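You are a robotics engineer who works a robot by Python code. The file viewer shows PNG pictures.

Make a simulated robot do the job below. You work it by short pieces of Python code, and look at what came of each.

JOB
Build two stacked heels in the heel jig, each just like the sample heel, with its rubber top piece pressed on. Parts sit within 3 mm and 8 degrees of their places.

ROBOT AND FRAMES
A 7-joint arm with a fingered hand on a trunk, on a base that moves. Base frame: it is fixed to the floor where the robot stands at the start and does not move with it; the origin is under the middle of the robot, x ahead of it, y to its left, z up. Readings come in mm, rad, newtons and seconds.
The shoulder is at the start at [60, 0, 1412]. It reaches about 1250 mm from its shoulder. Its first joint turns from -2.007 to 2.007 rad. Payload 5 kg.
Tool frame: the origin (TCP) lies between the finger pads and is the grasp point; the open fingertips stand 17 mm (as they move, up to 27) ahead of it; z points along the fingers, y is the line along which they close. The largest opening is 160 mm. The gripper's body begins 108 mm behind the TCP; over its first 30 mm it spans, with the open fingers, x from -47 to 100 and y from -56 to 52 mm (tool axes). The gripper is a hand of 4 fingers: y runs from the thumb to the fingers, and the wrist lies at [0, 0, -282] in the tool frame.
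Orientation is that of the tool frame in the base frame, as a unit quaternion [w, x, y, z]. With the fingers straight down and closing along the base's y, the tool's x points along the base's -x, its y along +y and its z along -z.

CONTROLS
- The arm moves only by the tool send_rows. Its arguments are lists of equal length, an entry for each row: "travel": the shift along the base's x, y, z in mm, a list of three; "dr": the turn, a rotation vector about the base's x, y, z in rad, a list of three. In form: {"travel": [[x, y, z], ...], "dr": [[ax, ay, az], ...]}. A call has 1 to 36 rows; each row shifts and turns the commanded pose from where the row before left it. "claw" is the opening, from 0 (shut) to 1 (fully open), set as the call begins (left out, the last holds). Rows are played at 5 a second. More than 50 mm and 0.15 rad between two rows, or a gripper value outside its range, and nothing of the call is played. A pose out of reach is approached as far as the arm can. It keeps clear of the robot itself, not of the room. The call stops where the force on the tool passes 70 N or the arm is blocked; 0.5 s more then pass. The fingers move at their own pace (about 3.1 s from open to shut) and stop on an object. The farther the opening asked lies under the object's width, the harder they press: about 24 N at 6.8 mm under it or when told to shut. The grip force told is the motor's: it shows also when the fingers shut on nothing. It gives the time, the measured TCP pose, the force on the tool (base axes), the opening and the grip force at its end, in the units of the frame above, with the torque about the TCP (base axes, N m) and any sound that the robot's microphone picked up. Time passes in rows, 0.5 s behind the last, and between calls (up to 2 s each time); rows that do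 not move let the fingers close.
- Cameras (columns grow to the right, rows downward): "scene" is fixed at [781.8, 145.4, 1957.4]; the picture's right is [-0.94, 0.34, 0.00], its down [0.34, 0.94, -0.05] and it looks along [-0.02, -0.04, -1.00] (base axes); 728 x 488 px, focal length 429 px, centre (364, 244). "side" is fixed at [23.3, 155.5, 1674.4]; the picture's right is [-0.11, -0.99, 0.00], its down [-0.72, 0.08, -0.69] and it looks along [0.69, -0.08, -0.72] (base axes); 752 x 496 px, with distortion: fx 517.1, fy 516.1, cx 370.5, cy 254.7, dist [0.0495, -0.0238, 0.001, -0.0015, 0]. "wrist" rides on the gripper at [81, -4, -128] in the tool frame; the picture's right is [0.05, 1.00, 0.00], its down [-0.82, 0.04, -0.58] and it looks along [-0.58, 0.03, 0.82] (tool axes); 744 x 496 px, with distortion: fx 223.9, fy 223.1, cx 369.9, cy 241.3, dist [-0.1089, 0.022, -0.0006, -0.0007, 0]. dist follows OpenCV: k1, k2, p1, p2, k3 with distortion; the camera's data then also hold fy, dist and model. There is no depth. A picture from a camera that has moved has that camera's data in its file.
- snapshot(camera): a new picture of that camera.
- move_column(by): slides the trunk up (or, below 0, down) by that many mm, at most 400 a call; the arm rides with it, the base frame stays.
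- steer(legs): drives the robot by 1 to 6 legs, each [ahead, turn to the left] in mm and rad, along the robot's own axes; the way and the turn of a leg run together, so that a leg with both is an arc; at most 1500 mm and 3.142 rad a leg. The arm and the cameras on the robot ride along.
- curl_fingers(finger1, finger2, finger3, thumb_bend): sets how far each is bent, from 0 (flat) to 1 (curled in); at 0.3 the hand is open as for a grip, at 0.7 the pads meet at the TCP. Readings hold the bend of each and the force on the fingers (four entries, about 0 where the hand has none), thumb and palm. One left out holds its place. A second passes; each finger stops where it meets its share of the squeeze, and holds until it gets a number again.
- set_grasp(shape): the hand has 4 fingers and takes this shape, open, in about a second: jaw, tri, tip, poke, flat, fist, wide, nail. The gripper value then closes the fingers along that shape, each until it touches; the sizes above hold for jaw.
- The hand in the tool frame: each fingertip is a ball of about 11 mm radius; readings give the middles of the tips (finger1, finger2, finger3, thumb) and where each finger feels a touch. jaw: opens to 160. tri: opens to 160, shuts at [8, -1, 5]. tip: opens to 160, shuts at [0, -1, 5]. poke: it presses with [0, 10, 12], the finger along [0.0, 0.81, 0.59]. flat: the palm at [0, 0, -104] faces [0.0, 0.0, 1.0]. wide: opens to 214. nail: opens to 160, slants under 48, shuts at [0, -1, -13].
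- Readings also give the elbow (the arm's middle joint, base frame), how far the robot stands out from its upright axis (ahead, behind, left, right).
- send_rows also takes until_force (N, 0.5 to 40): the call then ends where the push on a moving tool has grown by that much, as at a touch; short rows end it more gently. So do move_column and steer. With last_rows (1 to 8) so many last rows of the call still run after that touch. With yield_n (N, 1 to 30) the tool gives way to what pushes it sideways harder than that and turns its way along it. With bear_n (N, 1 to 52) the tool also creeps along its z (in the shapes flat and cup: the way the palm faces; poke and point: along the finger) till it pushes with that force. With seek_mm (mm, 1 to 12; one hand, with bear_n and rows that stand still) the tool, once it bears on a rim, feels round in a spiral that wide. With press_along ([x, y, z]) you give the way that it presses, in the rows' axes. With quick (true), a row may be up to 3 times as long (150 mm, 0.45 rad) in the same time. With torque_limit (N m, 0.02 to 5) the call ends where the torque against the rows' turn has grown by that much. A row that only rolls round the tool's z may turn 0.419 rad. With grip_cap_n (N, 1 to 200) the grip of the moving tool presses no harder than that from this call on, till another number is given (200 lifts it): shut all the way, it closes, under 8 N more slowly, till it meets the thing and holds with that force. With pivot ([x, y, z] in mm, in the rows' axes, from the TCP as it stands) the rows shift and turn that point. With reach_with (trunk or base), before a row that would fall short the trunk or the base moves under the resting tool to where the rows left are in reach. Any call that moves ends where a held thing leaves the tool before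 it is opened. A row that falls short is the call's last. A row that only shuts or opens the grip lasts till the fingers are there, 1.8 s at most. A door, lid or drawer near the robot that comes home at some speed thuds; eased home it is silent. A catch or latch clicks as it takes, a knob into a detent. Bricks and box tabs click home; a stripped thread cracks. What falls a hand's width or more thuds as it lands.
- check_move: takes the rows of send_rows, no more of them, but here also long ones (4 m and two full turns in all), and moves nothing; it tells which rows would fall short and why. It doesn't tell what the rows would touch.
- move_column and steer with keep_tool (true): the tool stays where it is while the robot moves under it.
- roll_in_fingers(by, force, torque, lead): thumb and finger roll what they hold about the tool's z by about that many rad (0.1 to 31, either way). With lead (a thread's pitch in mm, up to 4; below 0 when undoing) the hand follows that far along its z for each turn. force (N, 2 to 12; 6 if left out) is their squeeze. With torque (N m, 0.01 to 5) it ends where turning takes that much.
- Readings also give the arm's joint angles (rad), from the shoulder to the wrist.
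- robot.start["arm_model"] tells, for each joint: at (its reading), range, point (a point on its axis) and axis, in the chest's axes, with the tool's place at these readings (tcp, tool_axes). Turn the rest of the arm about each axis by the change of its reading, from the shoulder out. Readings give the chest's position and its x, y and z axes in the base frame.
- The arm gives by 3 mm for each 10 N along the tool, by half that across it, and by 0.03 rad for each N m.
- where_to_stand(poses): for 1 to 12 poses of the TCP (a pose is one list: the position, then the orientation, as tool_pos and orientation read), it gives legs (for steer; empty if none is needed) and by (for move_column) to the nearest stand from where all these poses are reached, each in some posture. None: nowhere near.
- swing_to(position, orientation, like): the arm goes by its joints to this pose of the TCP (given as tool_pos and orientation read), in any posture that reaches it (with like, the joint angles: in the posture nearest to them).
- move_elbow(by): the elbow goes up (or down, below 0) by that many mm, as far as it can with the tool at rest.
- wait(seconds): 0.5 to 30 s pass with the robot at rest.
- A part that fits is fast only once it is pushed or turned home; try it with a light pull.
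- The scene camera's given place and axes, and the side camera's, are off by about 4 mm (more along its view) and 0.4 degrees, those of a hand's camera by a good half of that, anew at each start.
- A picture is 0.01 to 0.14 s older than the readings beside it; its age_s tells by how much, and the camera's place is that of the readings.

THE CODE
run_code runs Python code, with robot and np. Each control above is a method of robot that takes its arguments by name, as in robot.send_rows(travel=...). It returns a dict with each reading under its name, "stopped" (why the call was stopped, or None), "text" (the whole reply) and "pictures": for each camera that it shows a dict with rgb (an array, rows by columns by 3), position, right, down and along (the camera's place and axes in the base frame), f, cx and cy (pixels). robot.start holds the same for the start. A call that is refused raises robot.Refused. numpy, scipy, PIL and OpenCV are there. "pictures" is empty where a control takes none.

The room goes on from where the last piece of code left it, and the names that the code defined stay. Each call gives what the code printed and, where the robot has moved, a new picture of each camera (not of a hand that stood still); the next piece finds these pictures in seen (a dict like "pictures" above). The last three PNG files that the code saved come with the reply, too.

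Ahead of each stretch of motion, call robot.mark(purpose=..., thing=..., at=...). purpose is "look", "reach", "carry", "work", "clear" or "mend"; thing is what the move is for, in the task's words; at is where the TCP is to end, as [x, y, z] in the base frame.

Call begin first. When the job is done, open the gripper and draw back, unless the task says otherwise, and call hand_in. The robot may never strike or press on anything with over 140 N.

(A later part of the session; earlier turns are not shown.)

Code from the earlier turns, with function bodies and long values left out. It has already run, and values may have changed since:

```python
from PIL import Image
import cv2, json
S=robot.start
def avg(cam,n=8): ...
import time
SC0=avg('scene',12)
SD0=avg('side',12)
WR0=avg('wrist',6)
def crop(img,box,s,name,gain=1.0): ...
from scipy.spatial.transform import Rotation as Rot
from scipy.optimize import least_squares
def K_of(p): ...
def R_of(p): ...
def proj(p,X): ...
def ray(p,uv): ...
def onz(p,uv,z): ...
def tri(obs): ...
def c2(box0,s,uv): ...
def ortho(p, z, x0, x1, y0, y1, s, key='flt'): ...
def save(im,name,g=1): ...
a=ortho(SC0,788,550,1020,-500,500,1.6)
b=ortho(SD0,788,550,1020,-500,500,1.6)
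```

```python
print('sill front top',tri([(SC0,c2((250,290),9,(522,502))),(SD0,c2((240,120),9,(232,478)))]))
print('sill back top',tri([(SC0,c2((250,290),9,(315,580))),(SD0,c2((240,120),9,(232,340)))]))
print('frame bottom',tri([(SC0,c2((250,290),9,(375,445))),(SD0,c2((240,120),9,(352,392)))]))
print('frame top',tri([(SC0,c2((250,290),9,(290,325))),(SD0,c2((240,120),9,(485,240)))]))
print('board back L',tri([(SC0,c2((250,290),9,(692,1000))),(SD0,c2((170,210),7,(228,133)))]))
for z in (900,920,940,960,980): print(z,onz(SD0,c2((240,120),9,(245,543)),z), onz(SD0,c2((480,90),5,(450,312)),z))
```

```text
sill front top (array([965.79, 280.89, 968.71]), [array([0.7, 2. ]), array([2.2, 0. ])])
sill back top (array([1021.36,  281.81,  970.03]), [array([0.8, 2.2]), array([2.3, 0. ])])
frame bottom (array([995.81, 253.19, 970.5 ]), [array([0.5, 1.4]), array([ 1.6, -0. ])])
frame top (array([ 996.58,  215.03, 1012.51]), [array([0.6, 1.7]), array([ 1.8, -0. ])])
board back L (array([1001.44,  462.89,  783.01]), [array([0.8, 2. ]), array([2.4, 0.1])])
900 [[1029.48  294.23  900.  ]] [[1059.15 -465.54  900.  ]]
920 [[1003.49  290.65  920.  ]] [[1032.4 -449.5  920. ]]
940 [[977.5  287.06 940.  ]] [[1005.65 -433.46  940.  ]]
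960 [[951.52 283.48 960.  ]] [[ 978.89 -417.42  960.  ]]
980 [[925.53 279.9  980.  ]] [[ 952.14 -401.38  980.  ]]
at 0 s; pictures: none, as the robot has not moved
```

```python
from scipy.special import erfc
from scipy import ndimage as ndi
def o2w(c,r): return np.array([1020-r/1.6,500-c/1.6,788.])
# name: scene-ortho holes, side-ortho holes, round direction (x,y)
H={'T1':([(178,111),(174,143)],[(160,101),(157,132)],(0,1)),
'T2':([(281,193),(311,193)],[(264,188),(295,182)],(1,0)),
'T3':([(385,404),(370,432)],[(370,399),(356,427)],(.5,.8)),
'T4':([(129,441),(131,472)],[(113,435),(115,466)],(0,1)),
'T5':([(230,478),(257,461)],[(214,476),(242,460)],(.8,.5)),
'T6':([(365,535),(396,533)],[(352,529),(383,533)],(-1,0)),
'B1':([(169,576),(170,608)],[(153,571),(153,603)],(0,1)),
'B2':([(249,628),(275,609)],[(236,631),(261,612)],(-.8,-.6)),
'T7':([(1288,94),(1291,125)],[(1281,79),(1285,111)],(0,-1)),
'B3':([(1258,217),(1254,248)],[(1251,205),(1247,236)],(0,-1)),
'B4':([(1420,223),(1417,255)],[(1414,212),(1412,243)],(0,1)),
'B5':([(1477,328),(1475,358)],[(1471,317),(1470,343)],(0,-1)),
'B6':([(1345,382),(1340,414)],[(1337,379),(1332,411)],(0,1)),
'B7':([(1460,444),(1458,476)],[(1455,436),(1452,467)],(0,1)),
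'T8':([(1254,528),(1258,559)],[(1247,520),(1252,552)],(0,-1)),
'B8':([(1385,551),(1380,582)],[(1378,547),(1374,579)],(0,-1))}
def lum(p): return (p['flt'] if 'flt' in p else p['rgb'].astype(np.float32))@np.array([.299,.587,.114])
def blob(p,uv,r=2.6,s0=0.8):
    g=lum(p); u0,v0=uv; n=int(r+2)
    yy,xx=np.mgrid[int(round(v0))-n:int(round(v0))+n+1,int(round(u0))-n:int(round(u0))+n+1]
    m=(xx-u0)**2+(yy-v0)**2<=r*r; xx=xx[m];yy=yy[m];val=g[yy,xx]
    f=lambda q:(q[2]-q[3]*np.exp(-((xx-q[0])**2+(yy-q[1])**2)/(2*q[4]**2))-val)
    s=least_squares(f,[u0,v0,val.max(),val.max()-val.min(),s0])
    return s.x[:2],s.x[3],s.x[4]
obsH={}
for k,(a,b,d) in H.items():
    for i in range(2):
        u1=blob(SC0,proj(SC0,o2w(*a[i]))[0]); u2=blob(SD0,proj(SD0,o2w(*b[i]))[0])
        obsH[k,i]=(u1[0],u2[0])
def adj(p,q):
    r=dict(p); R=R_of(p)@Rot.from_rotvec(q[3:6]).as_matrix().T
    r['right'],r['down'],r['along']=R; r['position']=np.array(p['position'])+q[:3]; return r
keys=list(obsH)
U1=np.array([obsH[k][0] for k in keys]);U2=np.array([obsH[k][1] for k in keys])
X0=np.array([tri([(SC0,a),(SD0,b)])[0] for a,b in zip(U1,U2)])
WH={('T8',1):(670,394),('T8',0):(670,438),('B8',1):(442,343),('B8',0):(430,390),('B7',1):(303,492),('B7',0):(299,529),('B6',1):(498,568),('B6',0):(485,602),('B5',1):(275,628),('B5',0):(274,658),('T7',1):(541,853),('T7',0):(540,874)}
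wi=[keys.index(k) for k in WH]; U3=np.array([blob(WR0,c2((290,190),6,v),2.8,1.1)[0] for v in WH.values()])
def f(q):
    X=q[18:].reshape(-1,3)
    return np.r_[((proj(adj(SC0,q[:6]),X)-U1)/.15).ravel(),((proj(adj(SD0,q[6:12]),X)-U2)/.15).ravel(),((proj(adj(WR0,q[12:18]),X[wi])-U3)/.25).ravel(),
      q[:3]/3,q[3:6]/.005,q[6:9]/3,q[9:12]/.005,q[12:15]/2,q[15:18]/.004]
s=least_squares(f,np.r_[np.zeros(18),X0.ravel()],loss='soft_l1',x_scale='jac')
q=s.x; print(q[:18].reshape(6,3)*np.array([1,1000]*3)[:,None]); print(np.std(s.fun[:64])*.15,np.std(s.fun[64:128])*.15,np.std(s.fun[128:152])*.25)
XH=q[18:].reshape(-1,2,3); qSC,qSD=q[:6].copy(),q[6:12].copy()
for k,x in zip(H,XH): print(k,x[0],x[1],np.linalg.norm(x[0]-x[1]).round(2))
SC=adj(SC0,qSC);SD=adj(SD0,qSD);WR=adj(WR0,q[12:18])
```

```text
[[ 0.35  0.97  4.79]
 [-0.25 -2.95 -1.82]
 [ 1.83 -2.41 -3.12]
 [-0.58  2.29 -5.74]
 [-0.94  0.43 -0.17]
 [-0.22  1.59  6.55]]
0.07882416376073366 0.04048287799596844 0.1468228489218615
T1 [956.31 391.3  784.15] [936.4  393.39 784.8 ] 20.03
T2 [904.69 326.86 781.18] [903.53 307.15 786.24] 20.38
T3 [771.2  261.26 782.4 ] [753.65 270.12 783.23] 19.68
T4 [748.54 422.14 784.52] [729.07 420.39 784.27] 19.55
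T5 [724.74 358.94 781.4 ] [735.89 342.63 779.59] 19.84
T6 [688.73 273.35 784.92] [689.6  254.37 780.23] 19.57
B1 [663.29 397.02 784.47] [643.48 397.52 784.44] 19.81
B2 [629.85 347.38 778.03] [641.15 330.93 779.33] 20.0
T7 [ 966.13 -308.14  784.92] [ 945.72 -310.25  784.6 ] 20.52
B3 [ 887.78 -289.41  784.48] [ 868.28 -286.67  784.15] 19.7
B4 [ 884.12 -391.6   782.98] [ 864.1  -389.66  783.66] 20.12
B5 [ 818.16 -428.02  782.57] [ 799.36 -427.52  782.31] 18.8
B6 [ 784.83 -345.91  778.2 ] [ 763.23 -341.94  779.76] 22.02
B7 [ 744.8  -416.41  782.85] [ 724.56 -414.86  783.35] 20.3
T8 [ 691.99 -286.33  783.33] [ 671.98 -289.19  784.01] 20.23
B8 [ 677.6  -370.14  779.86] [ 657.76 -367.52  780.11] 20.01
at 0 s; pictures: none, as the robot has not moved
```

```python
open('fitlib.py','w').write('''
import numpy as np, cv2
from scipy.special import erfc
from scipy.spatial.transform import Rotation as Rot
from scipy.optimize import least_squares
def outline(W,L,a,b,n=24):
    th=np.linspace(-np.pi/2,np.pi/2,n)
    c=L-a-b
    arc=np.c_[c+b*np.cos(th),W/2*np.sin(th)]
    return np.r_[[[-a,-W/2]],arc,[[-a,W/2]]]
def pose_R(yaw,pit,rol): return Rot.from_euler('ZYX',[yaw,pit,rol]).as_matrix()
def sdpoly(P,pts):
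    E=np.roll(P,-1,0)-P; l=np.linalg.norm(E,axis=1); k=l>1e-6
    A=np.sum(P[:,0]*np.roll(P[:,1],-1)-P[:,1]*np.roll(P[:,0],-1))
    N=np.c_[E[k,1],-E[k,0]]/l[k,None]*np.sign(A)
    D=pts@N.T-np.sum(N*P[k],1)
    return D,N
def cover(P,pts,sig):
    D,N=sdpoly(P,pts)
    i=D.argmax(1); d1=D[np.arange(len(pts)),i]
    c=0.5*erfc(d1/(1.41421*sig))
    # second edge at sharp corners
    far=(N@N.T)<0.5
    D2=np.where(far[i],D,-1e3).max(1)
    return c*0.5*erfc(D2/(1.41421*sig)),d1
def hull(P):
    return P[cv2.convexHull(P.astype(np.float32),returnPoints=False).ravel()]
''')
exec(open('fitlib.py').read())
def geom(m):
    R=m['R'] if 'R' in m else pose_R(m['yaw'],m['pit'],m['rol']); o=np.array([m['x'],m['y'],m['z']])
    O=outline(m['W'],m['L'],m['a'],m['b'] if 'b' in m else m['W']/2*m.get('e',1))
    top=o+np.c_[O,np.zeros(len(O))]@R.T; bot=top-m['t']*R[:,2]
    hs=[o+R[:,1]*s for s in (-10,10)]
    return top,bot,hs,R,o
def pixset(p,m,band=3.0,maskf=None,holes=True):
    top,bot,hs,R,o=geom(m); T=proj(p,top); Hh=hull(np.r_[T,proj(p,bot)])
    lo=np.floor(Hh.min(0)-band-1).astype(int); hi=np.ceil(Hh.max(0)+band+1).astype(int)
    yy,xx=np.mgrid[max(lo[1],0):min(hi[1],p['rgb'].shape[0]),max(lo[0],0):min(hi[0],p['rgb'].shape[1])]
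    pts=np.c_[xx.ravel(),yy.ravel()].astype(float)
    ds=sdpoly(Hh,pts)[0].max(1); dt=sdpoly(T,pts)[0].max(1)
    k=(ds<band)&(dt>-band-1)
    for h in hs:
        uv=proj(p,h)[0]; rp=np.linalg.norm(proj(p,h+R[:,1]*2.5)[0]-uv)
        near=np.linalg.norm(pts-uv,axis=1)<rp+band
        if holes: k|=near
    if maskf is not None: k&=maskf(pts)
    pts=pts[k]; src=p['flt'] if 'flt' in p else p['rgb'].astype(np.float32)
    val=src[pts[:,1].astype(int),pts[:,0].astype(int)]
    c=T.mean(0); d=pts-c; ang=np.arctan2(d[:,1],d[:,0]); d=d/np.abs(d).max()
    return dict(p=p,pts=pts,val=val,ang=ang,d=d,holes=holes)
def four(a,n): return np.stack([np.ones_like(a)]+[f(k*a) for k in range(1,n+1) for f in (np.cos,np.sin)],1)
YCC=np.array([[.299,.587,.114],[-.169*.7,-.331*.7,.5*.7],[.5*.7,-.419*.7,-.081*.7]])
def resid(ps,m,sig,nb=5,ret=False):
    p=ps['p'];pts=ps['pts']
    top,bot,hs,R,o=geom(m); T=proj(p,top); Hh=hull(np.r_[T,proj(p,bot)])
    ct,dt=cover(T,pts,sig); cs,ds=cover(Hh,pts,sig); cs=np.maximum(cs,ct)
    cols=[(1-cs)[:,None]*four(ps['ang'],nb),((1-cs)*np.clip(ds,0,None)/3)[:,None]*four(ps['ang'],1),ct[:,None]*np.c_[np.ones(len(pts)),ps['d']]]
    reg=[1e-3]*(2*nb+1)+[1e-2]*3+[1e-4]*3
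    # side colour: tied to the top's, less a free difference
    sd=(cs-ct); cols[2]=cols[2]+0.6*sd[:,None]*np.c_[np.ones(len(pts)),ps['d']]
    cols.append(sd[:,None]*four(ps['ang'],1)); reg+=[.3,.5,.5]
    if ps['holes']:
        for h in hs:
            uv=proj(p,h)[0]; J=np.c_[proj(p,h+R[:,0])[0]-uv,proj(p,h+R[:,1])[0]-uv]
            C=J@J.T*(m.get('rh',2.3)/2)**2+np.eye(2)*sig**2; e=pts-uv
            cols.append(np.exp(-.5*np.sum(e@np.linalg.inv(C)*e,1))[:,None]); reg.append(1e-3)
    A=np.concatenate(cols,1); Y=ps['val']@YCC.T
    reg=np.array(reg)
    co=np.linalg.solve(A.T@A+np.diag(reg**2),A.T@Y)
    r=A@co-Y
    if ret: return r,A@co@np.linalg.inv(YCC).T
    return np.r_[r.ravel(),(reg[:,None]*co).ravel()]
def fit(m,views,free,prior={},sigs=None,band=3.0,its=2,maskf=None,holes=True,fs=4.,nb=5,fitsig=False):
    m=dict(m); m0=dict(m); sigs=list(sigs)
    sc={'yaw':.02,'pit':.03,'rol':.03,'e':.03}
    for it in range(its):
        PS=[pixset(p,m,band,maskf[i] if maskf else None,holes) for i,p in enumerate(views)]
        x0=np.array([m[k] for k in free]); S_=np.array([sc.get(k,1.) for k in free])
        def f(x):
            mm=dict(m); mm.update(zip(free,x0+x[:len(free)]*S_))
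            sg=np.array(sigs)*np.exp(x[len(free):]*.1) if fitsig else sigs
            return np.concatenate([resid(ps,mm,s,nb) for ps,s in zip(PS,sg)]+[[fs*(mm[k]-(v[0] if v[0] is not None else m0[k]))/v[1] for k,v in prior.items()]])
        n=len(free)+(len(sigs) if fitsig else 0)
        def jac(x):
            f0=f(x); return np.stack([(f(x+0.02*e)-f0)/0.02 for e in np.eye(n)],1)
        s=least_squares(f,np.zeros(n),jac=jac,loss='soft_l1',f_scale=fs,max_nfev=25,xtol=1e-4,ftol=1e-4)
        m.update(zip(free,x0+s.x[:len(free)]*S_))
        if fitsig: sigs=list(np.array(sigs)*np.exp(s.x[len(free):]*.1))
    m['rms']=float(np.std(s.fun)); m['sigs']=sigs
    return m
def show(k,m): print(k,' '.join(f"{a}={m[a]:.1f}" for a in ('x','y','z','W','L','a','t')),' '.join(f"{a}={np.degrees(m[a]):.1f}" for a in ('yaw','pit','rol')),f"e={m.get('e',1):.2f} rms={m.get('rms',0):.1f}",np.round(m.get('sigs',0),2))
Wg={'T1':(54,60),'T2':(57,64),'T3':(50,55),'T4':(46,47),'T5':(54,60),'T6':(46,50),'B1':(43,46),'B2':(47,51),'T7':(50,52),'B3':(47,51),'B4':(55,63),'B5':(43,44),'B6':(55,60),'B7':(51,56),'T8':(58,65),'B8':(52,58)}
M={}
t0=time.time()
for (k,(a,b,d)),x in zip(H.items(),XH):
    c=x.mean(0); v=x[1]-x[0]; u=np.array([v[1],-v[0]]); u*=np.sign(u@np.array(d))
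    W,L=Wg[k]
    m=dict(x=c[0],y=c[1],z=c[2],yaw=np.arctan2(u[1],u[0]),pit=0,rol=0,W=W,L=L,a=13+(W-43)*.35,t=5,e=1.)
    M[k]=fit(m,[SC,SD],['x','y','z','yaw','pit','rol','W','L','a','e'],sigs=[.55,.6],fitsig=True,its=3)
    show(k,M[k])
print(time.time()-t0)
```

```text
T1 x=946.2 y=392.4 z=784.3 W=53.8 L=59.1 a=15.8 t=5.0 yaw=83.6 pit=-0.1 rol=0.6 e=0.99 rms=2.4 [0.3  0.39]
T2 x=904.8 y=317.1 z=783.1 W=58.4 L=64.4 a=16.2 t=5.0 yaw=0.5 pit=0.0 rol=-10.6 e=1.00 rms=2.2 [0.31 0.49]
T3 x=762.7 y=265.8 z=782.2 W=49.7 L=53.9 a=15.9 t=5.0 yaw=62.8 pit=-10.4 rol=5.8 e=0.98 rms=3.2 [0.35 0.48]
T4 x=738.9 y=421.3 z=784.2 W=44.8 L=49.9 a=16.8 t=5.0 yaw=94.6 pit=11.4 rol=1.1 e=1.00 rms=2.9 [0.32 0.56]
T5 x=730.2 y=350.9 z=780.7 W=54.0 L=59.1 a=16.2 t=5.0 yaw=34.1 pit=-3.8 rol=5.5 e=0.98 rms=3.4 [0.3  0.52]
T6 x=689.3 y=263.8 z=782.1 W=45.2 L=49.0 a=16.0 t=5.0 yaw=-178.2 pit=-0.3 rol=-12.4 e=1.01 rms=3.0 [0.36 0.5 ]
B1 x=653.4 y=397.3 z=784.2 W=44.1 L=45.0 a=15.8 t=5.0 yaw=88.0 pit=-2.5 rol=1.5 e=0.88 rms=2.2 [0.31 0.52]
B2 x=635.7 y=339.4 z=777.6 W=47.4 L=51.2 a=15.7 t=5.0 yaw=-143.8 pit=-0.8 rol=-0.8 e=0.93 rms=2.9 [0.4  0.52]
T7 x=955.9 y=-309.2 z=784.3 W=50.0 L=53.1 a=16.1 t=5.0 yaw=-82.8 pit=11.6 rol=1.0 e=0.98 rms=2.8 [0.34 0.46]
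B3 x=878.5 y=-288.3 z=783.7 W=47.8 L=50.8 a=15.9 t=5.0 yaw=-99.1 pit=-1.0 rol=0.2 e=1.02 rms=3.9 [0.39 0.5 ]
B4 x=874.4 y=-389.8 z=785.3 W=56.7 L=62.8 a=17.8 t=5.0 yaw=87.6 pit=11.8 rol=5.3 e=0.86 rms=4.8 [0.4  0.38]
B5 x=808.5 y=-427.7 z=782.8 W=43.0 L=45.7 a=16.1 t=5.0 yaw=-93.3 pit=12.1 rol=-0.7 e=1.06 rms=4.1 [0.29 0.5 ]
B6 x=773.0 y=-343.7 z=779.2 W=55.6 L=61.0 a=15.2 t=5.0 yaw=79.7 pit=-7.9 rol=1.2 e=1.01 rms=3.6 [0.31 0.56]
B7 x=734.4 y=-415.5 z=783.3 W=51.3 L=55.6 a=15.3 t=5.0 yaw=85.7 pit=0.7 rol=-1.3 e=1.04 rms=5.4 [0.31 0.51]
T8 x=682.2 y=-287.9 z=783.5 W=58.2 L=64.2 a=16.3 t=5.0 yaw=-81.2 pit=-0.4 rol=-0.4 e=0.97 rms=4.9 [0.33 0.5 ]
B8 x=667.7 y=-369.1 z=779.6 W=52.3 L=46.6 a=16.0 t=5.0 yaw=-97.8 pit=-10.1 rol=-0.1 e=0.27 rms=3.7 [0.35 0.5 ]
13.006613492965698
at 0 s; pictures: none, as the robot has not moved
```

```python
SZ={'T2':1,'T8':1,'B4':2,'B6':2,'T1':3,'T5':3,'B7':4,'B8':4,'T3':5,'T7':5,'B2':6,'B3':6,'T4':7,'T6':7,'B1':8,'B5':8}
WL=lambda n:(60.5-2.2*n,67-2.68*n)
hand_mask=lambda pts: pts[:,0]<589.5+np.abs(pts[:,1]-304)*.9
for k in sorted(SZ,key=SZ.get):
    m=dict(M[k]); m['W'],m['L']=WL(SZ[k]); m['a']=16; m['e']=1; m['t']=6
    M[k]=fit(m,[SC,SD],['x','y','z','yaw','pit','rol','W','L','t'],sigs=[.4,.5],its=2,maskf=[None,hand_mask if k=='B8' else None],prior={'t':(6,1),'L':(None,1),'W':(None,1)})
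    show(k+' %d'%SZ[k],M[k])
M['BaseL']=dict(x=843,y=371,z=788,yaw=np.radians(-176),pit=0,rol=0,W=60.5,L=67,a=16,t=9)
M['BaseR']=dict(x=955,y=-375,z=788,yaw=np.radians(-88),pit=0,rol=0,W=60.5,L=67,a=16,t=9)
M['RubL']=dict(x=835,y=301,z=787,yaw=np.radians(-90),pit=0,rol=0,W=41,L=43,a=16,t=9)
M['RubR']=dict(x=611,y=-277,z=787,yaw=np.radians(0),pit=0,rol=-.2,W=41,L=43,a=16,t=9)
for k in ['BaseL','BaseR','RubL','RubR']:
    M[k]=fit(M[k],[SC,SD],['x','y','z','yaw','pit','rol','W','L','t'],sigs=[.4,.5],its=3,holes=False,prior={'t':(8,2)})
    show(k,M[k])
for k,y in (('PL',55),('PR',-54)):
    M[k]=fit(dict(x=710,y=y,z=785,yaw=np.radians(-179),pit=0,rol=0,W=60.5,L=67,a=16,t=0.01),[SC,SD],['x','y','z','yaw','W','L'],sigs=[.4,.5],its=3,holes=False)
    show(k,M[k])
def draw(p,ms,box,s,name,g=1.4,extra=[]):
    src=p['flt'] if 'flt' in p else p['rgb'].astype(np.float32)
    im=cv2.resize(np.clip(src[box[1]:box[3],box[0]:box[2]]*g,0,255).astype(np.uint8),None,fx=s,fy=s,interpolation=cv2.INTER_CUBIC)
    tr=lambda X:(((proj(p,X)-box[:2]+.5)*s-.5)*16).astype(np.int32)
    for m in ms:
        top,bot,hs,R,o=geom(m)
        cv2.polylines(im,[tr(top)],True,(255,0,0),1,cv2.LINE_AA,4); 
        for a in tr(bot): cv2.circle(im,tuple(int(v) for v in a),16,(255,255,0),-1,cv2.LINE_AA,4)
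        for h in hs:
            th=np.linspace(0,6.283,16); cv2.polylines(im,[tr(h+2.3*(np.outer(np.cos(th),R[:,0])+np.outer(np.sin(th),R[:,1])))],True,(0,255,0),1,cv2.LINE_AA,4)
    for e in extra: cv2.polylines(im,[tr(e)],False,(0,255,255),1,cv2.LINE_AA,4)
    if name: Image.fromarray(im).save(name)
    return im
draw(SD,M.values(),(170,210,320,390),7,'a.png'); draw(SD,M.values(),(470,185,620,350),7,'b.png');draw(SD,M.values(),(345,270,470,345),10,'c.png',1);
```

```text
T2 1 x=904.6 y=317.1 z=783.2 W=58.5 L=64.5 a=16.0 t=5.9 yaw=0.5 pit=0.0 rol=-10.4 e=1.00 rms=2.2 [0.4 0.5]
T8 1 x=682.1 y=-287.6 z=783.6 W=58.4 L=64.3 a=16.0 t=5.1 yaw=-81.3 pit=-0.5 rol=-0.5 e=1.00 rms=4.9 [0.4 0.5]
B4 2 x=874.4 y=-391.0 z=785.7 W=58.3 L=63.0 a=16.0 t=3.0 yaw=89.4 pit=11.2 rol=3.0 e=1.00 rms=4.8 [0.4 0.5]
B6 2 x=773.3 y=-342.9 z=779.6 W=55.5 L=60.4 a=16.0 t=7.2 yaw=79.7 pit=-7.3 rol=1.7 e=1.00 rms=3.6 [0.4 0.5]
T1 3 x=946.2 y=392.4 z=784.3 W=54.1 L=59.4 a=16.0 t=6.4 yaw=83.6 pit=-0.2 rol=0.6 e=1.00 rms=2.4 [0.4 0.5]
T5 3 x=730.1 y=350.8 z=780.7 W=54.1 L=59.2 a=16.0 t=6.1 yaw=34.2 pit=-3.6 rol=5.5 e=1.00 rms=3.4 [0.4 0.5]
B7 4 x=734.4 y=-415.2 z=783.4 W=51.1 L=56.1 a=16.0 t=5.6 yaw=85.9 pit=-0.2 rol=-1.4 e=1.00 rms=5.5 [0.4 0.5]
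B8 4 x=667.6 y=-369.2 z=779.7 W=52.3 L=56.2 a=16.0 t=5.4 yaw=-97.8 pit=-9.5 rol=0.2 e=1.00 rms=4.0 [0.4 0.5]
T3 5 x=762.7 y=265.8 z=782.2 W=49.9 L=54.0 a=16.0 t=6.5 yaw=62.7 pit=-10.4 rol=5.7 e=1.00 rms=3.2 [0.4 0.5]
T7 5 x=955.9 y=-309.2 z=784.3 W=50.1 L=53.1 a=16.0 t=6.2 yaw=-82.8 pit=11.5 rol=1.1 e=1.00 rms=2.9 [0.4 0.5]
B2 6 x=635.7 y=339.3 z=777.7 W=47.5 L=51.7 a=16.0 t=6.1 yaw=-143.8 pit=-2.0 rol=-0.5 e=1.00 rms=2.9 [0.4 0.5]
B3 6 x=878.5 y=-288.3 z=783.8 W=47.7 L=50.7 a=16.0 t=5.4 yaw=-99.2 pit=-1.0 rol=0.1 e=1.00 rms=3.9 [0.4 0.5]
T4 7 x=738.9 y=421.1 z=784.2 W=45.0 L=49.2 a=16.0 t=5.0 yaw=95.0 pit=10.7 rol=1.6 e=1.00 rms=2.9 [0.4 0.5]
T6 7 x=689.3 y=263.8 z=782.1 W=45.2 L=49.0 a=16.0 t=5.8 yaw=-178.3 pit=-0.2 rol=-12.3 e=1.00 rms=3.0 [0.4 0.5]
B1 8 x=653.3 y=397.5 z=784.5 W=43.8 L=45.4 a=16.0 t=5.7 yaw=87.8 pit=-1.2 rol=0.9 e=1.00 rms=2.2 [0.4 0.5]
B5 8 x=808.6 y=-427.8 z=782.6 W=43.0 L=45.2 a=16.0 t=5.1 yaw=-93.7 pit=11.3 rol=-1.2 e=1.00 rms=4.1 [0.4 0.5]
BaseL x=844.4 y=370.0 z=785.9 W=59.9 L=67.1 a=16.0 t=9.6 yaw=-174.0 pit=0.0 rol=-9.3 e=1.00 rms=3.1 [0.4 0.5]
BaseR x=958.1 y=-376.8 z=787.3 W=60.1 L=66.9 a=16.0 t=9.2 yaw=-89.0 pit=0.2 rol=0.1 e=1.00 rms=3.8 [0.4 0.5]
RubL x=837.9 y=300.7 z=786.3 W=40.6 L=42.3 a=16.0 t=7.9 yaw=-91.1 pit=1.2 rol=1.2 e=1.00 rms=2.6 [0.4 0.5]
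RubR x=611.2 y=-277.4 z=783.6 W=40.5 L=42.4 a=16.0 t=6.7 yaw=4.9 pit=-1.4 rol=-14.8 e=1.00 rms=3.7 [0.4 0.5]
PL x=712.7 y=53.1 z=780.3 W=61.5 L=68.2 a=16.0 t=0.0 yaw=-179.3 pit=0.0 rol=0.0 e=1.00 rms=2.7 [0.4 0.5]
PR x=714.1 y=-56.1 z=780.2 W=61.6 L=68.3 a=16.0 t=0.0 yaw=-179.2 pit=0.0 rol=0.0 e=1.00 rms=2.9 [0.4 0.5]
at 0 s; pictures: a.png, b.png, c.png
```

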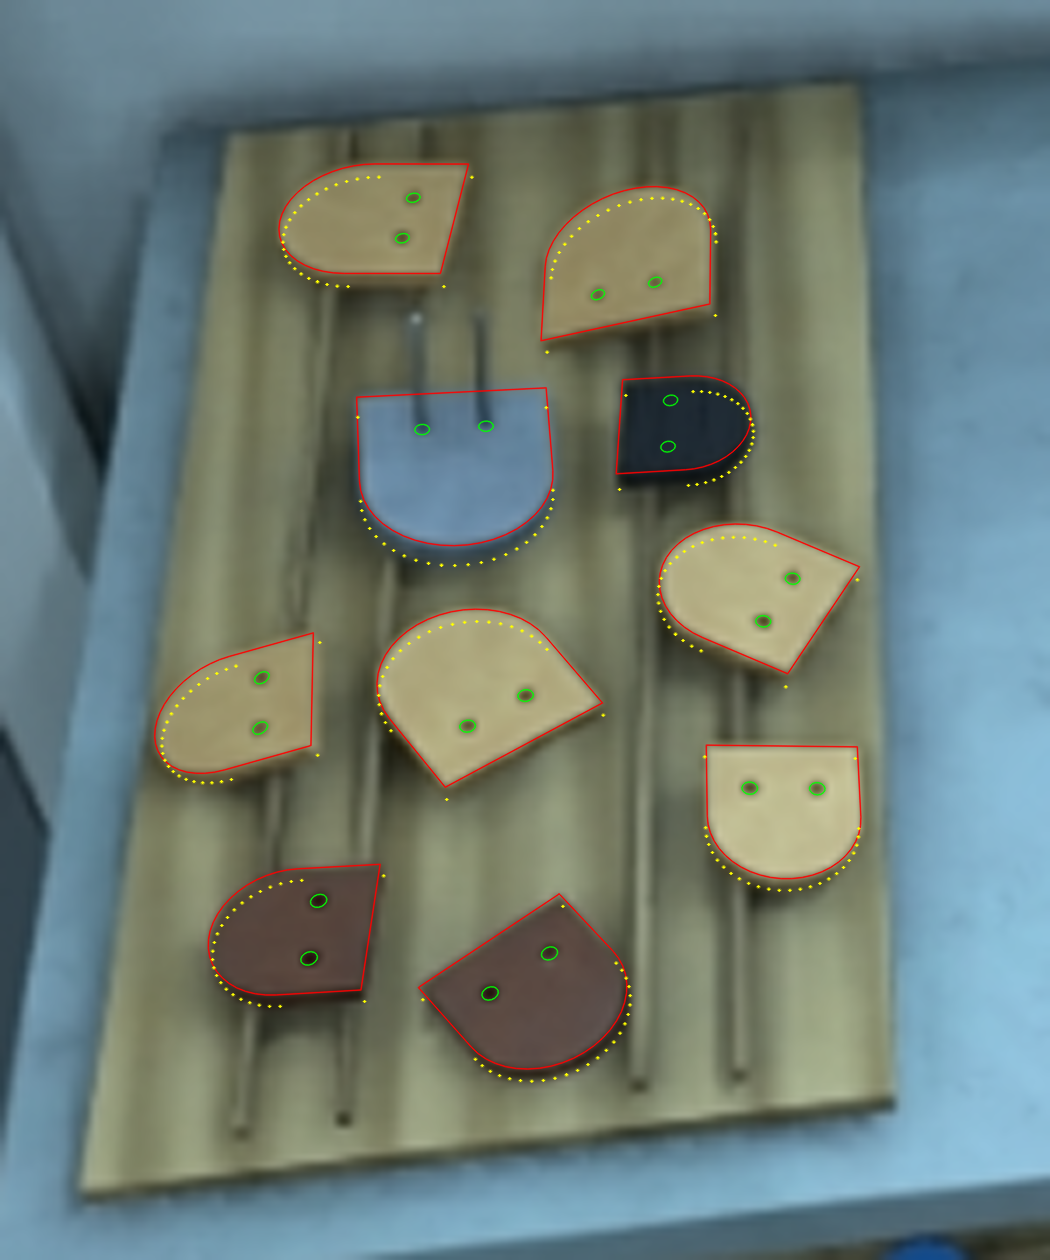

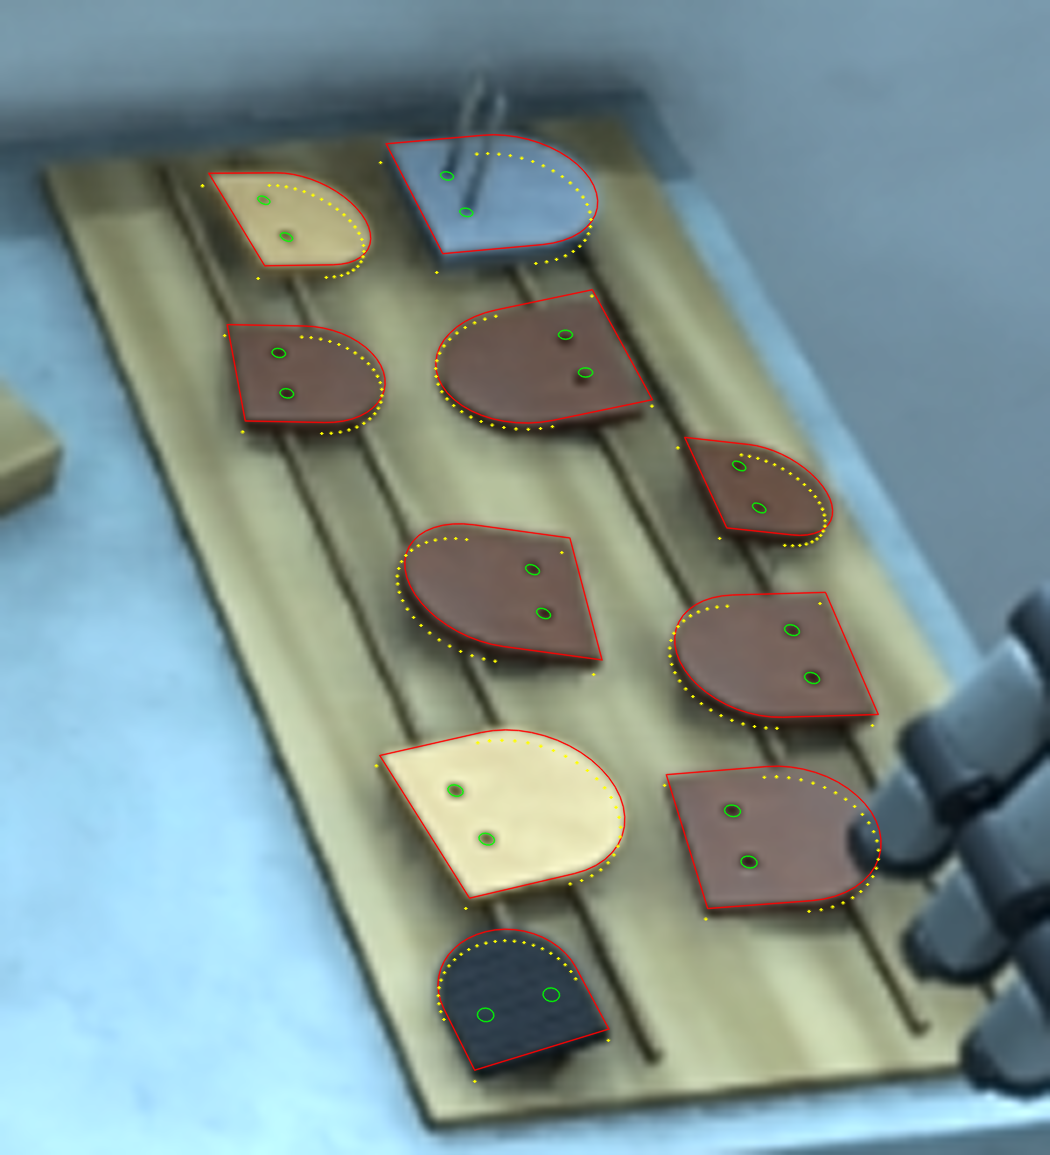

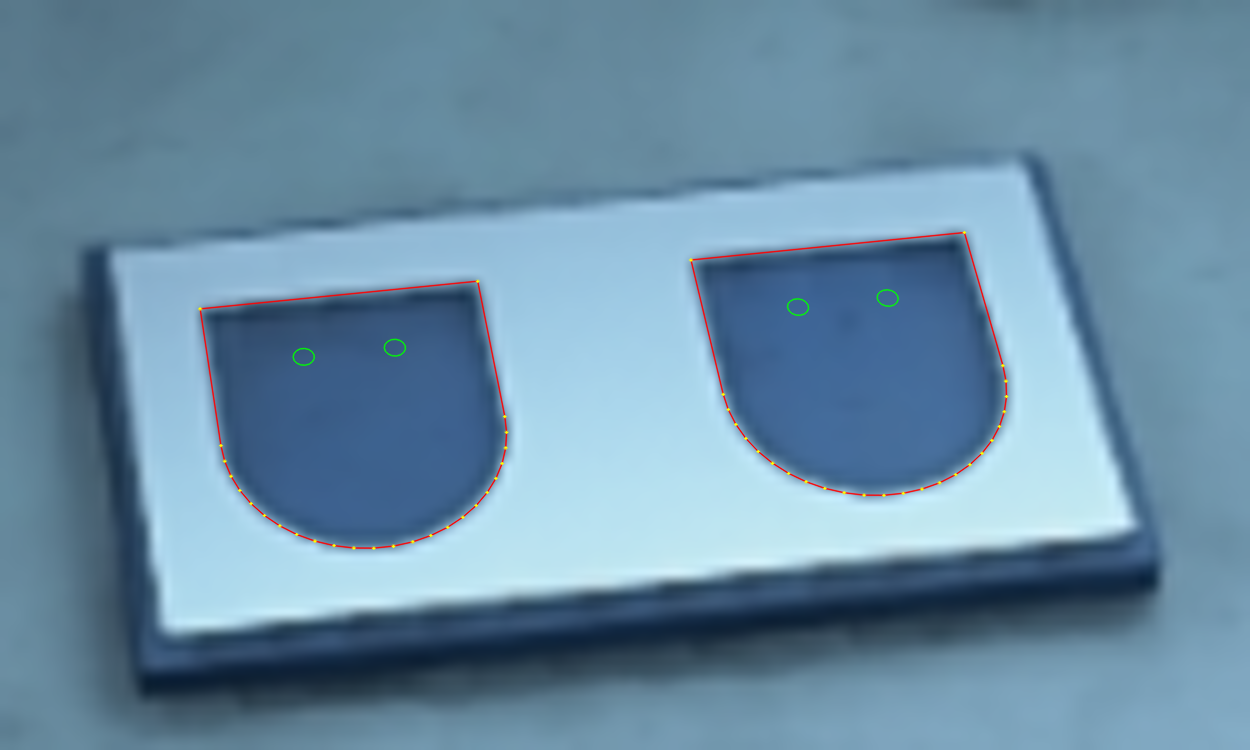

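```python
m=dict(M['B4']); m.update(pit=0,rol=0,z=783.5,t=6,W=56.1,L=61.6,yaw=np.radians(85))
M['B4']=fit(m,[SC,SD],['x','y','z','yaw','pit','rol'],sigs=[.4,.5],its=2); show('B4',M['B4'])
for k in SZ:
    m=dict(M[k]); m['W'],m['L']=WL(SZ[k]); m['t']=6
    M[k]=fit(m,[SC,SD],['x','y','z','yaw','pit','rol'],sigs=[.4,.5],its=1,maskf=[None,hand_mask if k=='B8' else None]); show(k,M[k])
# sample
sm=fit(dict(x=858,y=-133,z=855,yaw=np.radians(-66),pit=0,rol=0,W=40.6,L=42.4,a=16,t=8),[SC,SD],['x','y','z','yaw'],sigs=[.4,.5],its=4,holes=False,band=2); show('sample top',sm)
st=[sm]+[dict(sm,z=sm['z']-8-6*(8-n),W=WL(n)[0],L=WL(n)[1],t=6) for n in range(8,0,-1)]+[dict(sm,z=sm['z']-56,W=60.2,L=67,t=9)]
ex=[]
for m in st:
    t=geom(m)[0]; ex.append(np.array([t[0],t[-1]])); ex.append(t[:6])
draw(SD,[sm],(420,210,484,272),16,'a.png',1.5,extra=ex);
def toolR(th,lean=0,roll=0):
    x=np.array([np.cos(th),np.sin(th),0]); z=np.array([0,0,-1.]); R=np.c_[x,np.cross(z,x),z]
    return R@Rot.from_euler('YX',[lean,roll]).as_matrix()
def quat(R): q=Rot.from_matrix(R).as_quat(); return [float(q[3]),float(q[0]),float(q[1]),float(q[2])]
def Rq(q): return Rot.from_quat([q[1],q[2],q[3],q[0]]).as_matrix()
d=np.radians
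poses=[[958,-395,797]+quat(toolR(d(180),d(-22))),[946,400,797]+quat(toolR(d(180),d(-5))),[905,317,797]+quat(toolR(d(180))),[874,-391,797]+quat(toolR(d(-90))),[611,-277,797]+quat(toolR(d(180))),[712,-56,900]+quat(toolR(d(180))),[712,53,797]+quat(toolR(d(0)))]
print(toolR(d(180),d(-22)))
print(robot.where_to_stand(poses=poses))
```

```text
B4 x=874.1 y=-390.9 z=783.2 W=56.1 L=61.6 a=16.0 t=6.0 yaw=86.5 pit=7.7 rol=-0.6 e=1.00 rms=4.4 [0.4 0.5]
T2 x=904.6 y=317.1 z=783.2 W=58.3 L=64.3 a=16.0 t=6.0 yaw=0.5 pit=-0.1 rol=-10.3 e=1.00 rms=2.2 [0.4 0.5]
T8 x=682.1 y=-287.7 z=783.6 W=58.3 L=64.3 a=16.0 t=6.0 yaw=-81.2 pit=-0.4 rol=-0.4 e=1.00 rms=4.9 [0.4 0.5]
B4 x=874.1 y=-390.9 z=783.1 W=56.1 L=61.6 a=16.0 t=6.0 yaw=86.5 pit=7.6 rol=-0.6 e=1.00 rms=4.4 [0.4 0.5]
B6 x=773.1 y=-343.2 z=779.3 W=56.1 L=61.6 a=16.0 t=6.0 yaw=79.8 pit=-8.7 rol=1.7 e=1.00 rms=3.8 [0.4 0.5]
T1 x=946.3 y=392.5 z=784.3 W=53.9 L=59.0 a=16.0 t=6.0 yaw=83.6 pit=-0.7 rol=0.4 e=1.00 rms=2.4 [0.4 0.5]
T5 x=730.1 y=350.9 z=780.7 W=53.9 L=59.0 a=16.0 t=6.0 yaw=34.2 pit=-3.9 rol=5.4 e=1.00 rms=3.4 [0.4 0.5]
B7 x=734.4 y=-415.3 z=783.4 W=51.7 L=56.3 a=16.0 t=6.0 yaw=85.9 pit=-0.6 rol=-0.9 e=1.00 rms=5.6 [0.4 0.5]
B8 x=667.6 y=-369.2 z=779.8 W=51.7 L=56.3 a=16.0 t=6.0 yaw=-97.6 pit=-9.2 rol=0.9 e=1.00 rms=3.9 [0.4 0.5]
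T3 x=762.6 y=265.9 z=782.2 W=49.5 L=53.6 a=16.0 t=6.0 yaw=62.8 pit=-11.1 rol=5.4 e=1.00 rms=3.3 [0.4 0.5]
T7 x=956.1 y=-309.1 z=784.2 W=49.5 L=53.6 a=16.0 t=6.0 yaw=-82.2 pit=12.1 rol=1.9 e=1.00 rms=2.9 [0.4 0.5]
B2 x=635.4 y=339.1 z=777.8 W=47.3 L=50.9 a=16.0 t=6.0 yaw=-144.0 pit=-0.7 rol=-0.6 e=1.00 rms=2.8 [0.4 0.5]
B3 x=878.4 y=-288.3 z=783.9 W=47.3 L=50.9 a=16.0 t=6.0 yaw=-99.1 pit=-0.5 rol=0.4 e=1.00 rms=3.9 [0.4 0.5]
T4 x=738.9 y=421.4 z=784.0 W=45.1 L=48.2 a=16.0 t=6.0 yaw=95.7 pit=8.8 rol=1.4 e=1.00 rms=2.9 [0.4 0.5]
T6 x=688.9 y=263.7 z=782.4 W=45.1 L=48.2 a=16.0 t=6.0 yaw=-178.5 pit=1.1 rol=-12.1 e=1.00 rms=3.0 [0.4 0.5]
B1 x=653.3 y=397.5 z=784.4 W=42.9 L=45.6 a=16.0 t=6.0 yaw=87.5 pit=-0.4 rol=-0.3 e=1.00 rms=2.1 [0.4 0.5]
B5 x=808.6 y=-427.7 z=782.8 W=42.9 L=45.6 a=16.0 t=6.0 yaw=-93.6 pit=12.3 rol=-1.2 e=1.00 rms=4.2 [0.4 0.5]
sample top x=869.6 y=-127.5 z=852.4 W=40.6 L=42.4 a=16.0 t=8.0 yaw=-63.7 pit=0.0 rol=0.0 e=1.00 rms=4.2 [0.4 0.5]
[[-0.93  0.    0.37]
 [ 0.    1.   -0.  ]
 [-0.37  0.   -0.93]]
{'stopped': None, 'text': 'legs: [[225.0, 0.0]]\nby: -100.0', 'legs': [[225.0, 0.0]], 'by': -100.0, 'pictures': {}}
at 0 s; pictures: scene, wrist, side, a.png
```

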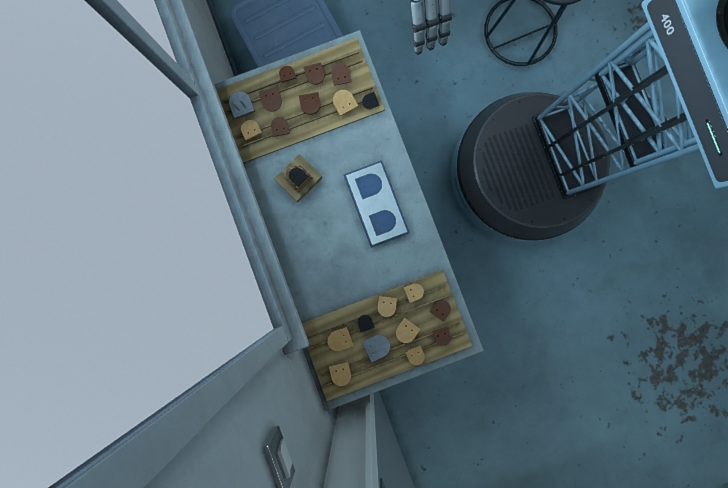

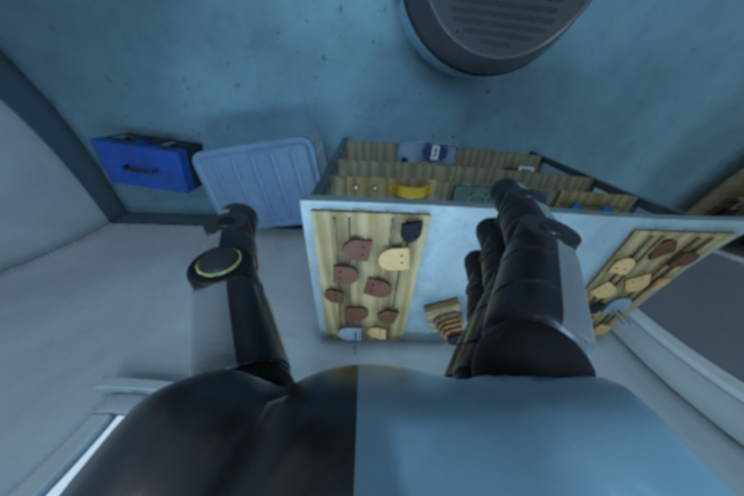

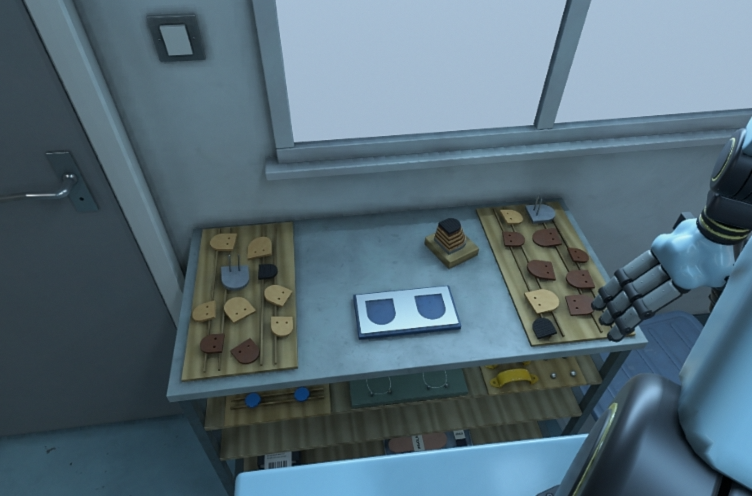

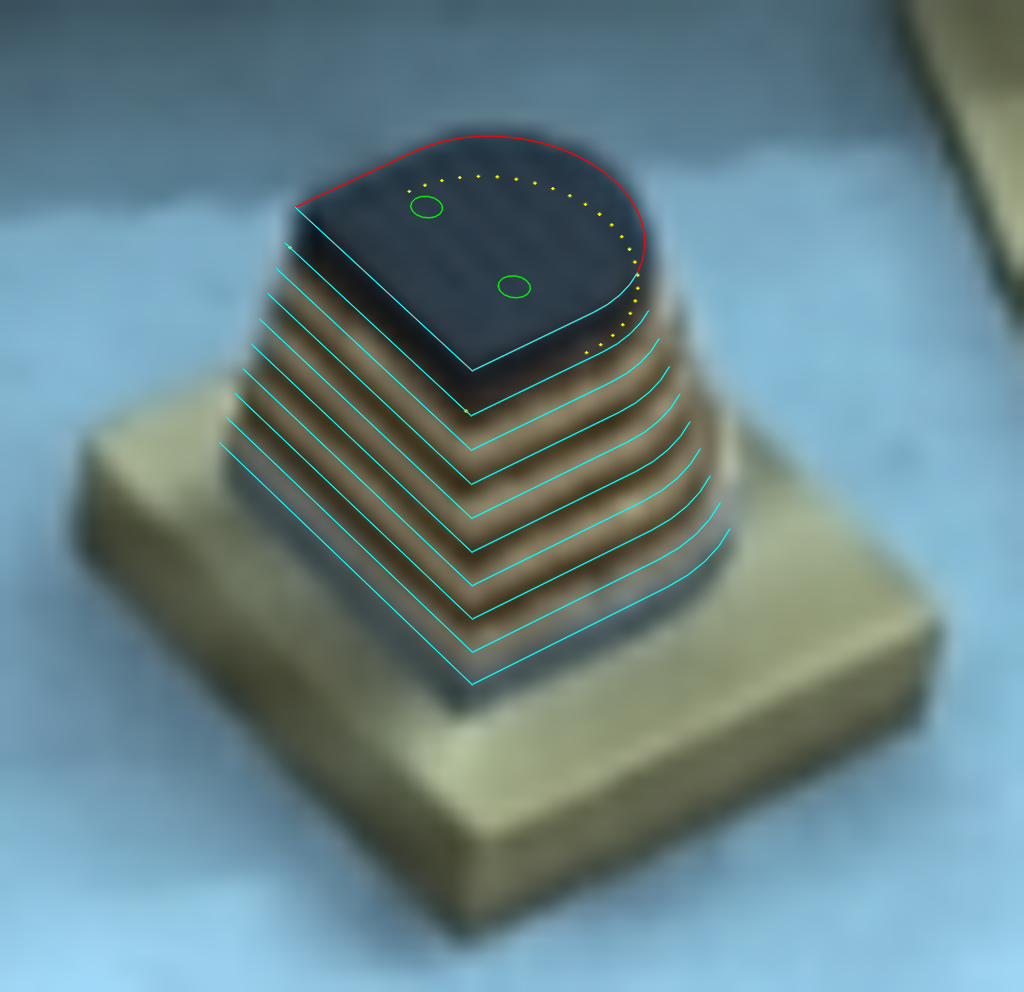

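```python
AM=S['arm_model']; q0=np.array(AM['at']); PT=np.array(AM['point']); AX=np.array(AM['axis']); AX/=np.linalg.norm(AX,axis=1,keepdims=True)
RG=np.array(AM['range']); TCP0=np.array(AM['tcp']); TA0=np.array(AM['tool_axes']).T
def fk(q,chest):
    R=np.eye(3); t=np.zeros(3); pts=[]
    for i in range(7):
        pts.append(R@PT[i]+t+chest)
        Ri=Rot.from_rotvec(AX[i]*(q[i]-q0[i])).as_matrix()
        t=R@(PT[i]-Ri@PT[i])+t; R=R@Ri
    return R@TCP0+t+chest,R@TA0,np.array(pts)
def ik(p,R,chest,qs):
    def f(q):
        a,B,_=fk(q,chest); return np.r_[a-p,300*Rot.from_matrix(B@R.T).as_rotvec(),.5*(q-qs),2*q[2]]
    s=least_squares(f,np.clip(qs,RG[:,0]+.01,RG[:,1]-.01),bounds=(RG[:,0],RG[:,1])); return s.x,np.linalg.norm(s.fun[:6])
for ch in ([150,0,1412],[150,0,1262],[170,0,1262],[150,0,1162]):
    print(ch)
    for ps_ in poses:
        qq,e=ik(np.array(ps_[:3]),Rq(ps_[3:]),np.array(ch),np.r_[0,1,0,1.5,0,.5,-1.5]); print('  ',ps_[:3],qq,round(e,2),fk(qq,np.array(ch))[2][3].round())
```

```text
[150, 0, 1412]
   [958, -395, 797] [ 0.68  1.43  0.21  1.23  0.16  0.18 -2.41] 0.01 [ 604. -308. 1439.]
   [946, 400, 797] [-0.52  1.48 -0.02  1.01 -0.05  0.58 -1.01] 0.0 [ 645.  249. 1416.]
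   [905, 317, 797] [-0.43  1.39 -0.01  1.23  0.02  0.52 -1.15] 0.0 [ 663.  209. 1458.]
   [874, -391, 797] [ 1.    1.62  0.85  1.21 -1.32  0.89 -3.  ] 0.13 [ 507. -400. 1361.]
   [611, -277, 797] [ 0.57  1.22 -0.03  2.   -0.33 -0.09 -1.83] 0.0 [ 616. -264. 1541.]
   [712, -56, 900] [ 0.11  1.01  0.    2.1  -0.09  0.04 -1.6 ] 0.0 [ 653.  -51. 1641.]
   [712, 53, 797] [ 0.02  1.23  0.13  1.97  1.17 -0.14  0.43] 0.01 [ 695.   -5. 1538.]
[150, 0, 1262]
   [958, -395, 797] [ 0.66  1.16  0.16  1.43  0.28  0.25 -2.45] 0.01 [ 589. -285. 1423.]
   [946, 400, 797] [-0.52  1.21 -0.01  1.22 -0.05  0.64 -1.02] 0.0 [ 629.  239. 1398.]
   [905, 317, 797] [-0.43  1.13 -0.01  1.42  0.01  0.6  -1.15] 0.0 [ 637.  196. 1436.]
   [874, -391, 797] [ 1.02  1.35  0.84  1.39 -1.14  0.92 -3.  ] 0.07 [ 494. -405. 1343.]
   [611, -277, 797] [ 0.62  0.91  0.02  2.18 -0.3   0.06 -1.88] 0.0 [ 551. -244. 1536.]
   [712, -56, 900] [ 0.12  0.69  0.01  2.2  -0.03  0.24 -1.65] 0.0 [ 560.  -42. 1618.]
   [712, 53, 797] [-0.26  0.92 -0.17  2.14  1.01  0.16  0.72] 0.01 [ 621.  101. 1530.]
[170, 0, 1262]
   [958, -395, 797] [ 0.7   1.14  0.19  1.49  0.25  0.21 -2.45] 0.01 [ 597. -296. 1431.]
   [946, 400, 797] [-0.53  1.18 -0.02  1.29 -0.05  0.6  -1.  ] 0.0 [ 642.  243. 1411.]
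   [905, 317, 797] [-0.44  1.11 -0.01  1.48  0.01  0.56 -1.14] 0.0 [ 651.  200. 1447.]
   [874, -391, 797] [ 1.03  1.31  0.78  1.45 -1.1   0.86 -3.  ] 0.06 [ 509. -403. 1363.]
   [611, -277, 797] [ 0.64  0.9   0.01  2.22 -0.34  0.02 -1.86] 0.0 [ 566. -248. 1538.]
   [712, -56, 900] [ 0.13  0.68  0.01  2.25 -0.04  0.21 -1.65] 0.0 [ 574.  -43. 1623.]
   [712, 53, 797] [-0.23  0.91 -0.13  2.19  1.15  0.12  0.57] 0.01 [ 641.   91. 1534.]
[150, 0, 1162]
   [958, -395, 797] [ 0.63  1.    0.11  1.5   0.34  0.34 -2.45] 0.0 [ 571. -255. 1398.]
   [946, 400, 797] [-0.52  1.06 -0.01  1.29 -0.05  0.72 -1.02] 0.0 [ 607.  226. 1369.]
   [905, 317, 797] [-0.43  0.97 -0.    1.48  0.    0.69 -1.15] 0.0 [ 608.  182. 1407.]
   [874, -391, 797] [ 1.08  1.25  0.95  1.45 -1.12  1.04 -3.  ] 0.07 [ 466. -409. 1296.]
   [611, -277, 797] [ 0.64  0.69  0.04  2.25 -0.12  0.21 -2.06] 0.0 [ 492. -208. 1520.]
   [712, -56, 900] [ 0.12  0.49  0.    2.22 -0.01  0.43 -1.68] 0.0 [ 481.  -31. 1582.]
   [712, 53, 797] [-0.3   0.71 -0.22  2.2   0.56  0.28  1.16] 0.01 [ 555.   97. 1512.]
at 0 s; pictures: none, as the robot has not moved
```

```python
def brief(r):
    for k in r:
        if k not in('text','pictures','chest axes','stands out','trunk travel left (down, up)'): print(' ',k,':',r[k])
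robot.mark(purpose='reach',thing='heel base plate',at=[613,-366,1009])
r=robot.set_grasp(shape='tip'); print(r['text'])
SDt=avg('side',3); WRt=avg('wrist',3); SCt=avg('scene',3)
r=robot.move_column(by=-220,keep_tool=True); print(r['text'])
r=robot.steer(legs=[[140,0]]); print(r['text'])
crop(SDt['rgb'],(560,170,752,370),6,'a.png',1.4); save(WRt['flt'],'b.png')
```

```text
t: 0.9
tool_pos: [472.8, -365.7, 1009.1]
orientation: [-0.001, 0.0, 1.0, 0.0]
force: [-0.3, 0.2, 0.0]
torque: [0.01, 0.0, -0.02]
finger_gap: 160.0
grip_force: 0.0
shape: tip
bend: [0.03, 0.3, 0.03, 0.25]
finger forces: [0.1, 0.0, 0.0, 0.1, 0.0, 0.0]
fingertips: [[30.7, 121.5, -12.3], [0.4, 90.6, 7.1], [-30.6, 122.1, -12.1], [-0.2, -92.8, 4.2]]
joint angles: [0.768, 0.812, 0.052, 2.07, -0.147, 0.264, -2.162]
elbow: [340.4, -272.5, 1723.8]
trunk travel left (down, up): [-767.0, 223.0]
robot x, y, heading: [1.8, 0.0, -0.002]
stands out: [540.0, 310.0, 350.0, 474.0]
chest position: [0.5, 0.3, 1412.5]
chest axes: [[1.0, 0.0, -0.0001], [0.0, 1.0, 0.0001], [0.0001, -0.0001, 1.0]]
t: 4.8
tool_pos: [472.9, -365.8, 1009.6]
orientation: [-0.001, 0.0, 1.0, 0.0]
force: [0.7, 0.7, 0.1]
torque: [0.0, -0.02, 0.0]
finger_gap: 160.0
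grip_force: 0.1
shape: tip
bend: [0.02, 0.3, 0.02, 0.3]
finger forces: [0.0, 0.0, 0.0, 0.0, 0.0, 0.0]
fingertips: [[30.1, 122.1, -14.1], [-0.4, 90.1, 6.2], [-30.0, 123.3, -14.0], [-0.2, -92.8, 4.2]]
joint angles: [0.834, 0.415, 0.131, 2.08, -0.087, 0.649, -2.215]
elbow: [228.3, -175.8, 1629.4]
trunk travel left (down, up): [-547.0, 443.0]
robot x, y, heading: [1.8, 0.0, -0.002]
stands out: [544.0, 310.0, 350.0, 474.0]
chest position: [-0.2, 0.4, 1193.1]
chest axes: [[1.0, 0.0, -0.0001], [0.0, 1.0, 0.0002], [0.0001, -0.0002, 1.0]]
t: 6.3
tool_pos: [616.2, -366.7, 1009.0]
orientation: [-0.001, 0.001, 1.0, 0.0]
force: [0.7, 0.4, -0.4]
torque: [0.0, 0.03, -0.01]
finger_gap: 160.0
grip_force: 0.1
shape: tip
bend: [0.02, 0.3, 0.02, 0.3]
finger forces: [0.1, 0.0, 0.0, 0.1, 0.0, 0.0]
fingertips: [[30.0, 123.6, -14.5], [-0.4, 90.1, 6.2], [-30.8, 123.9, -15.2], [-0.2, -92.8, 4.2]]
joint angles: [0.834, 0.417, 0.131, 2.08, -0.087, 0.649, -2.215]
elbow: [369.5, -176.3, 1630.9]
trunk travel left (down, up): [-548.0, 442.0]
robot x, y, heading: [144.9, -2.4, -0.002]
stands out: [544.0, 310.0, 350.0, 474.0]
chest position: [143.0, 0.2, 1192.9]
chest axes: [[1.0, -0.0022, -0.0006], [0.0022, 1.0, 0.0001], [0.0006, -0.0001, 1.0]]
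at 6 s; pictures: scene, wrist, side, a.png, b.png
```

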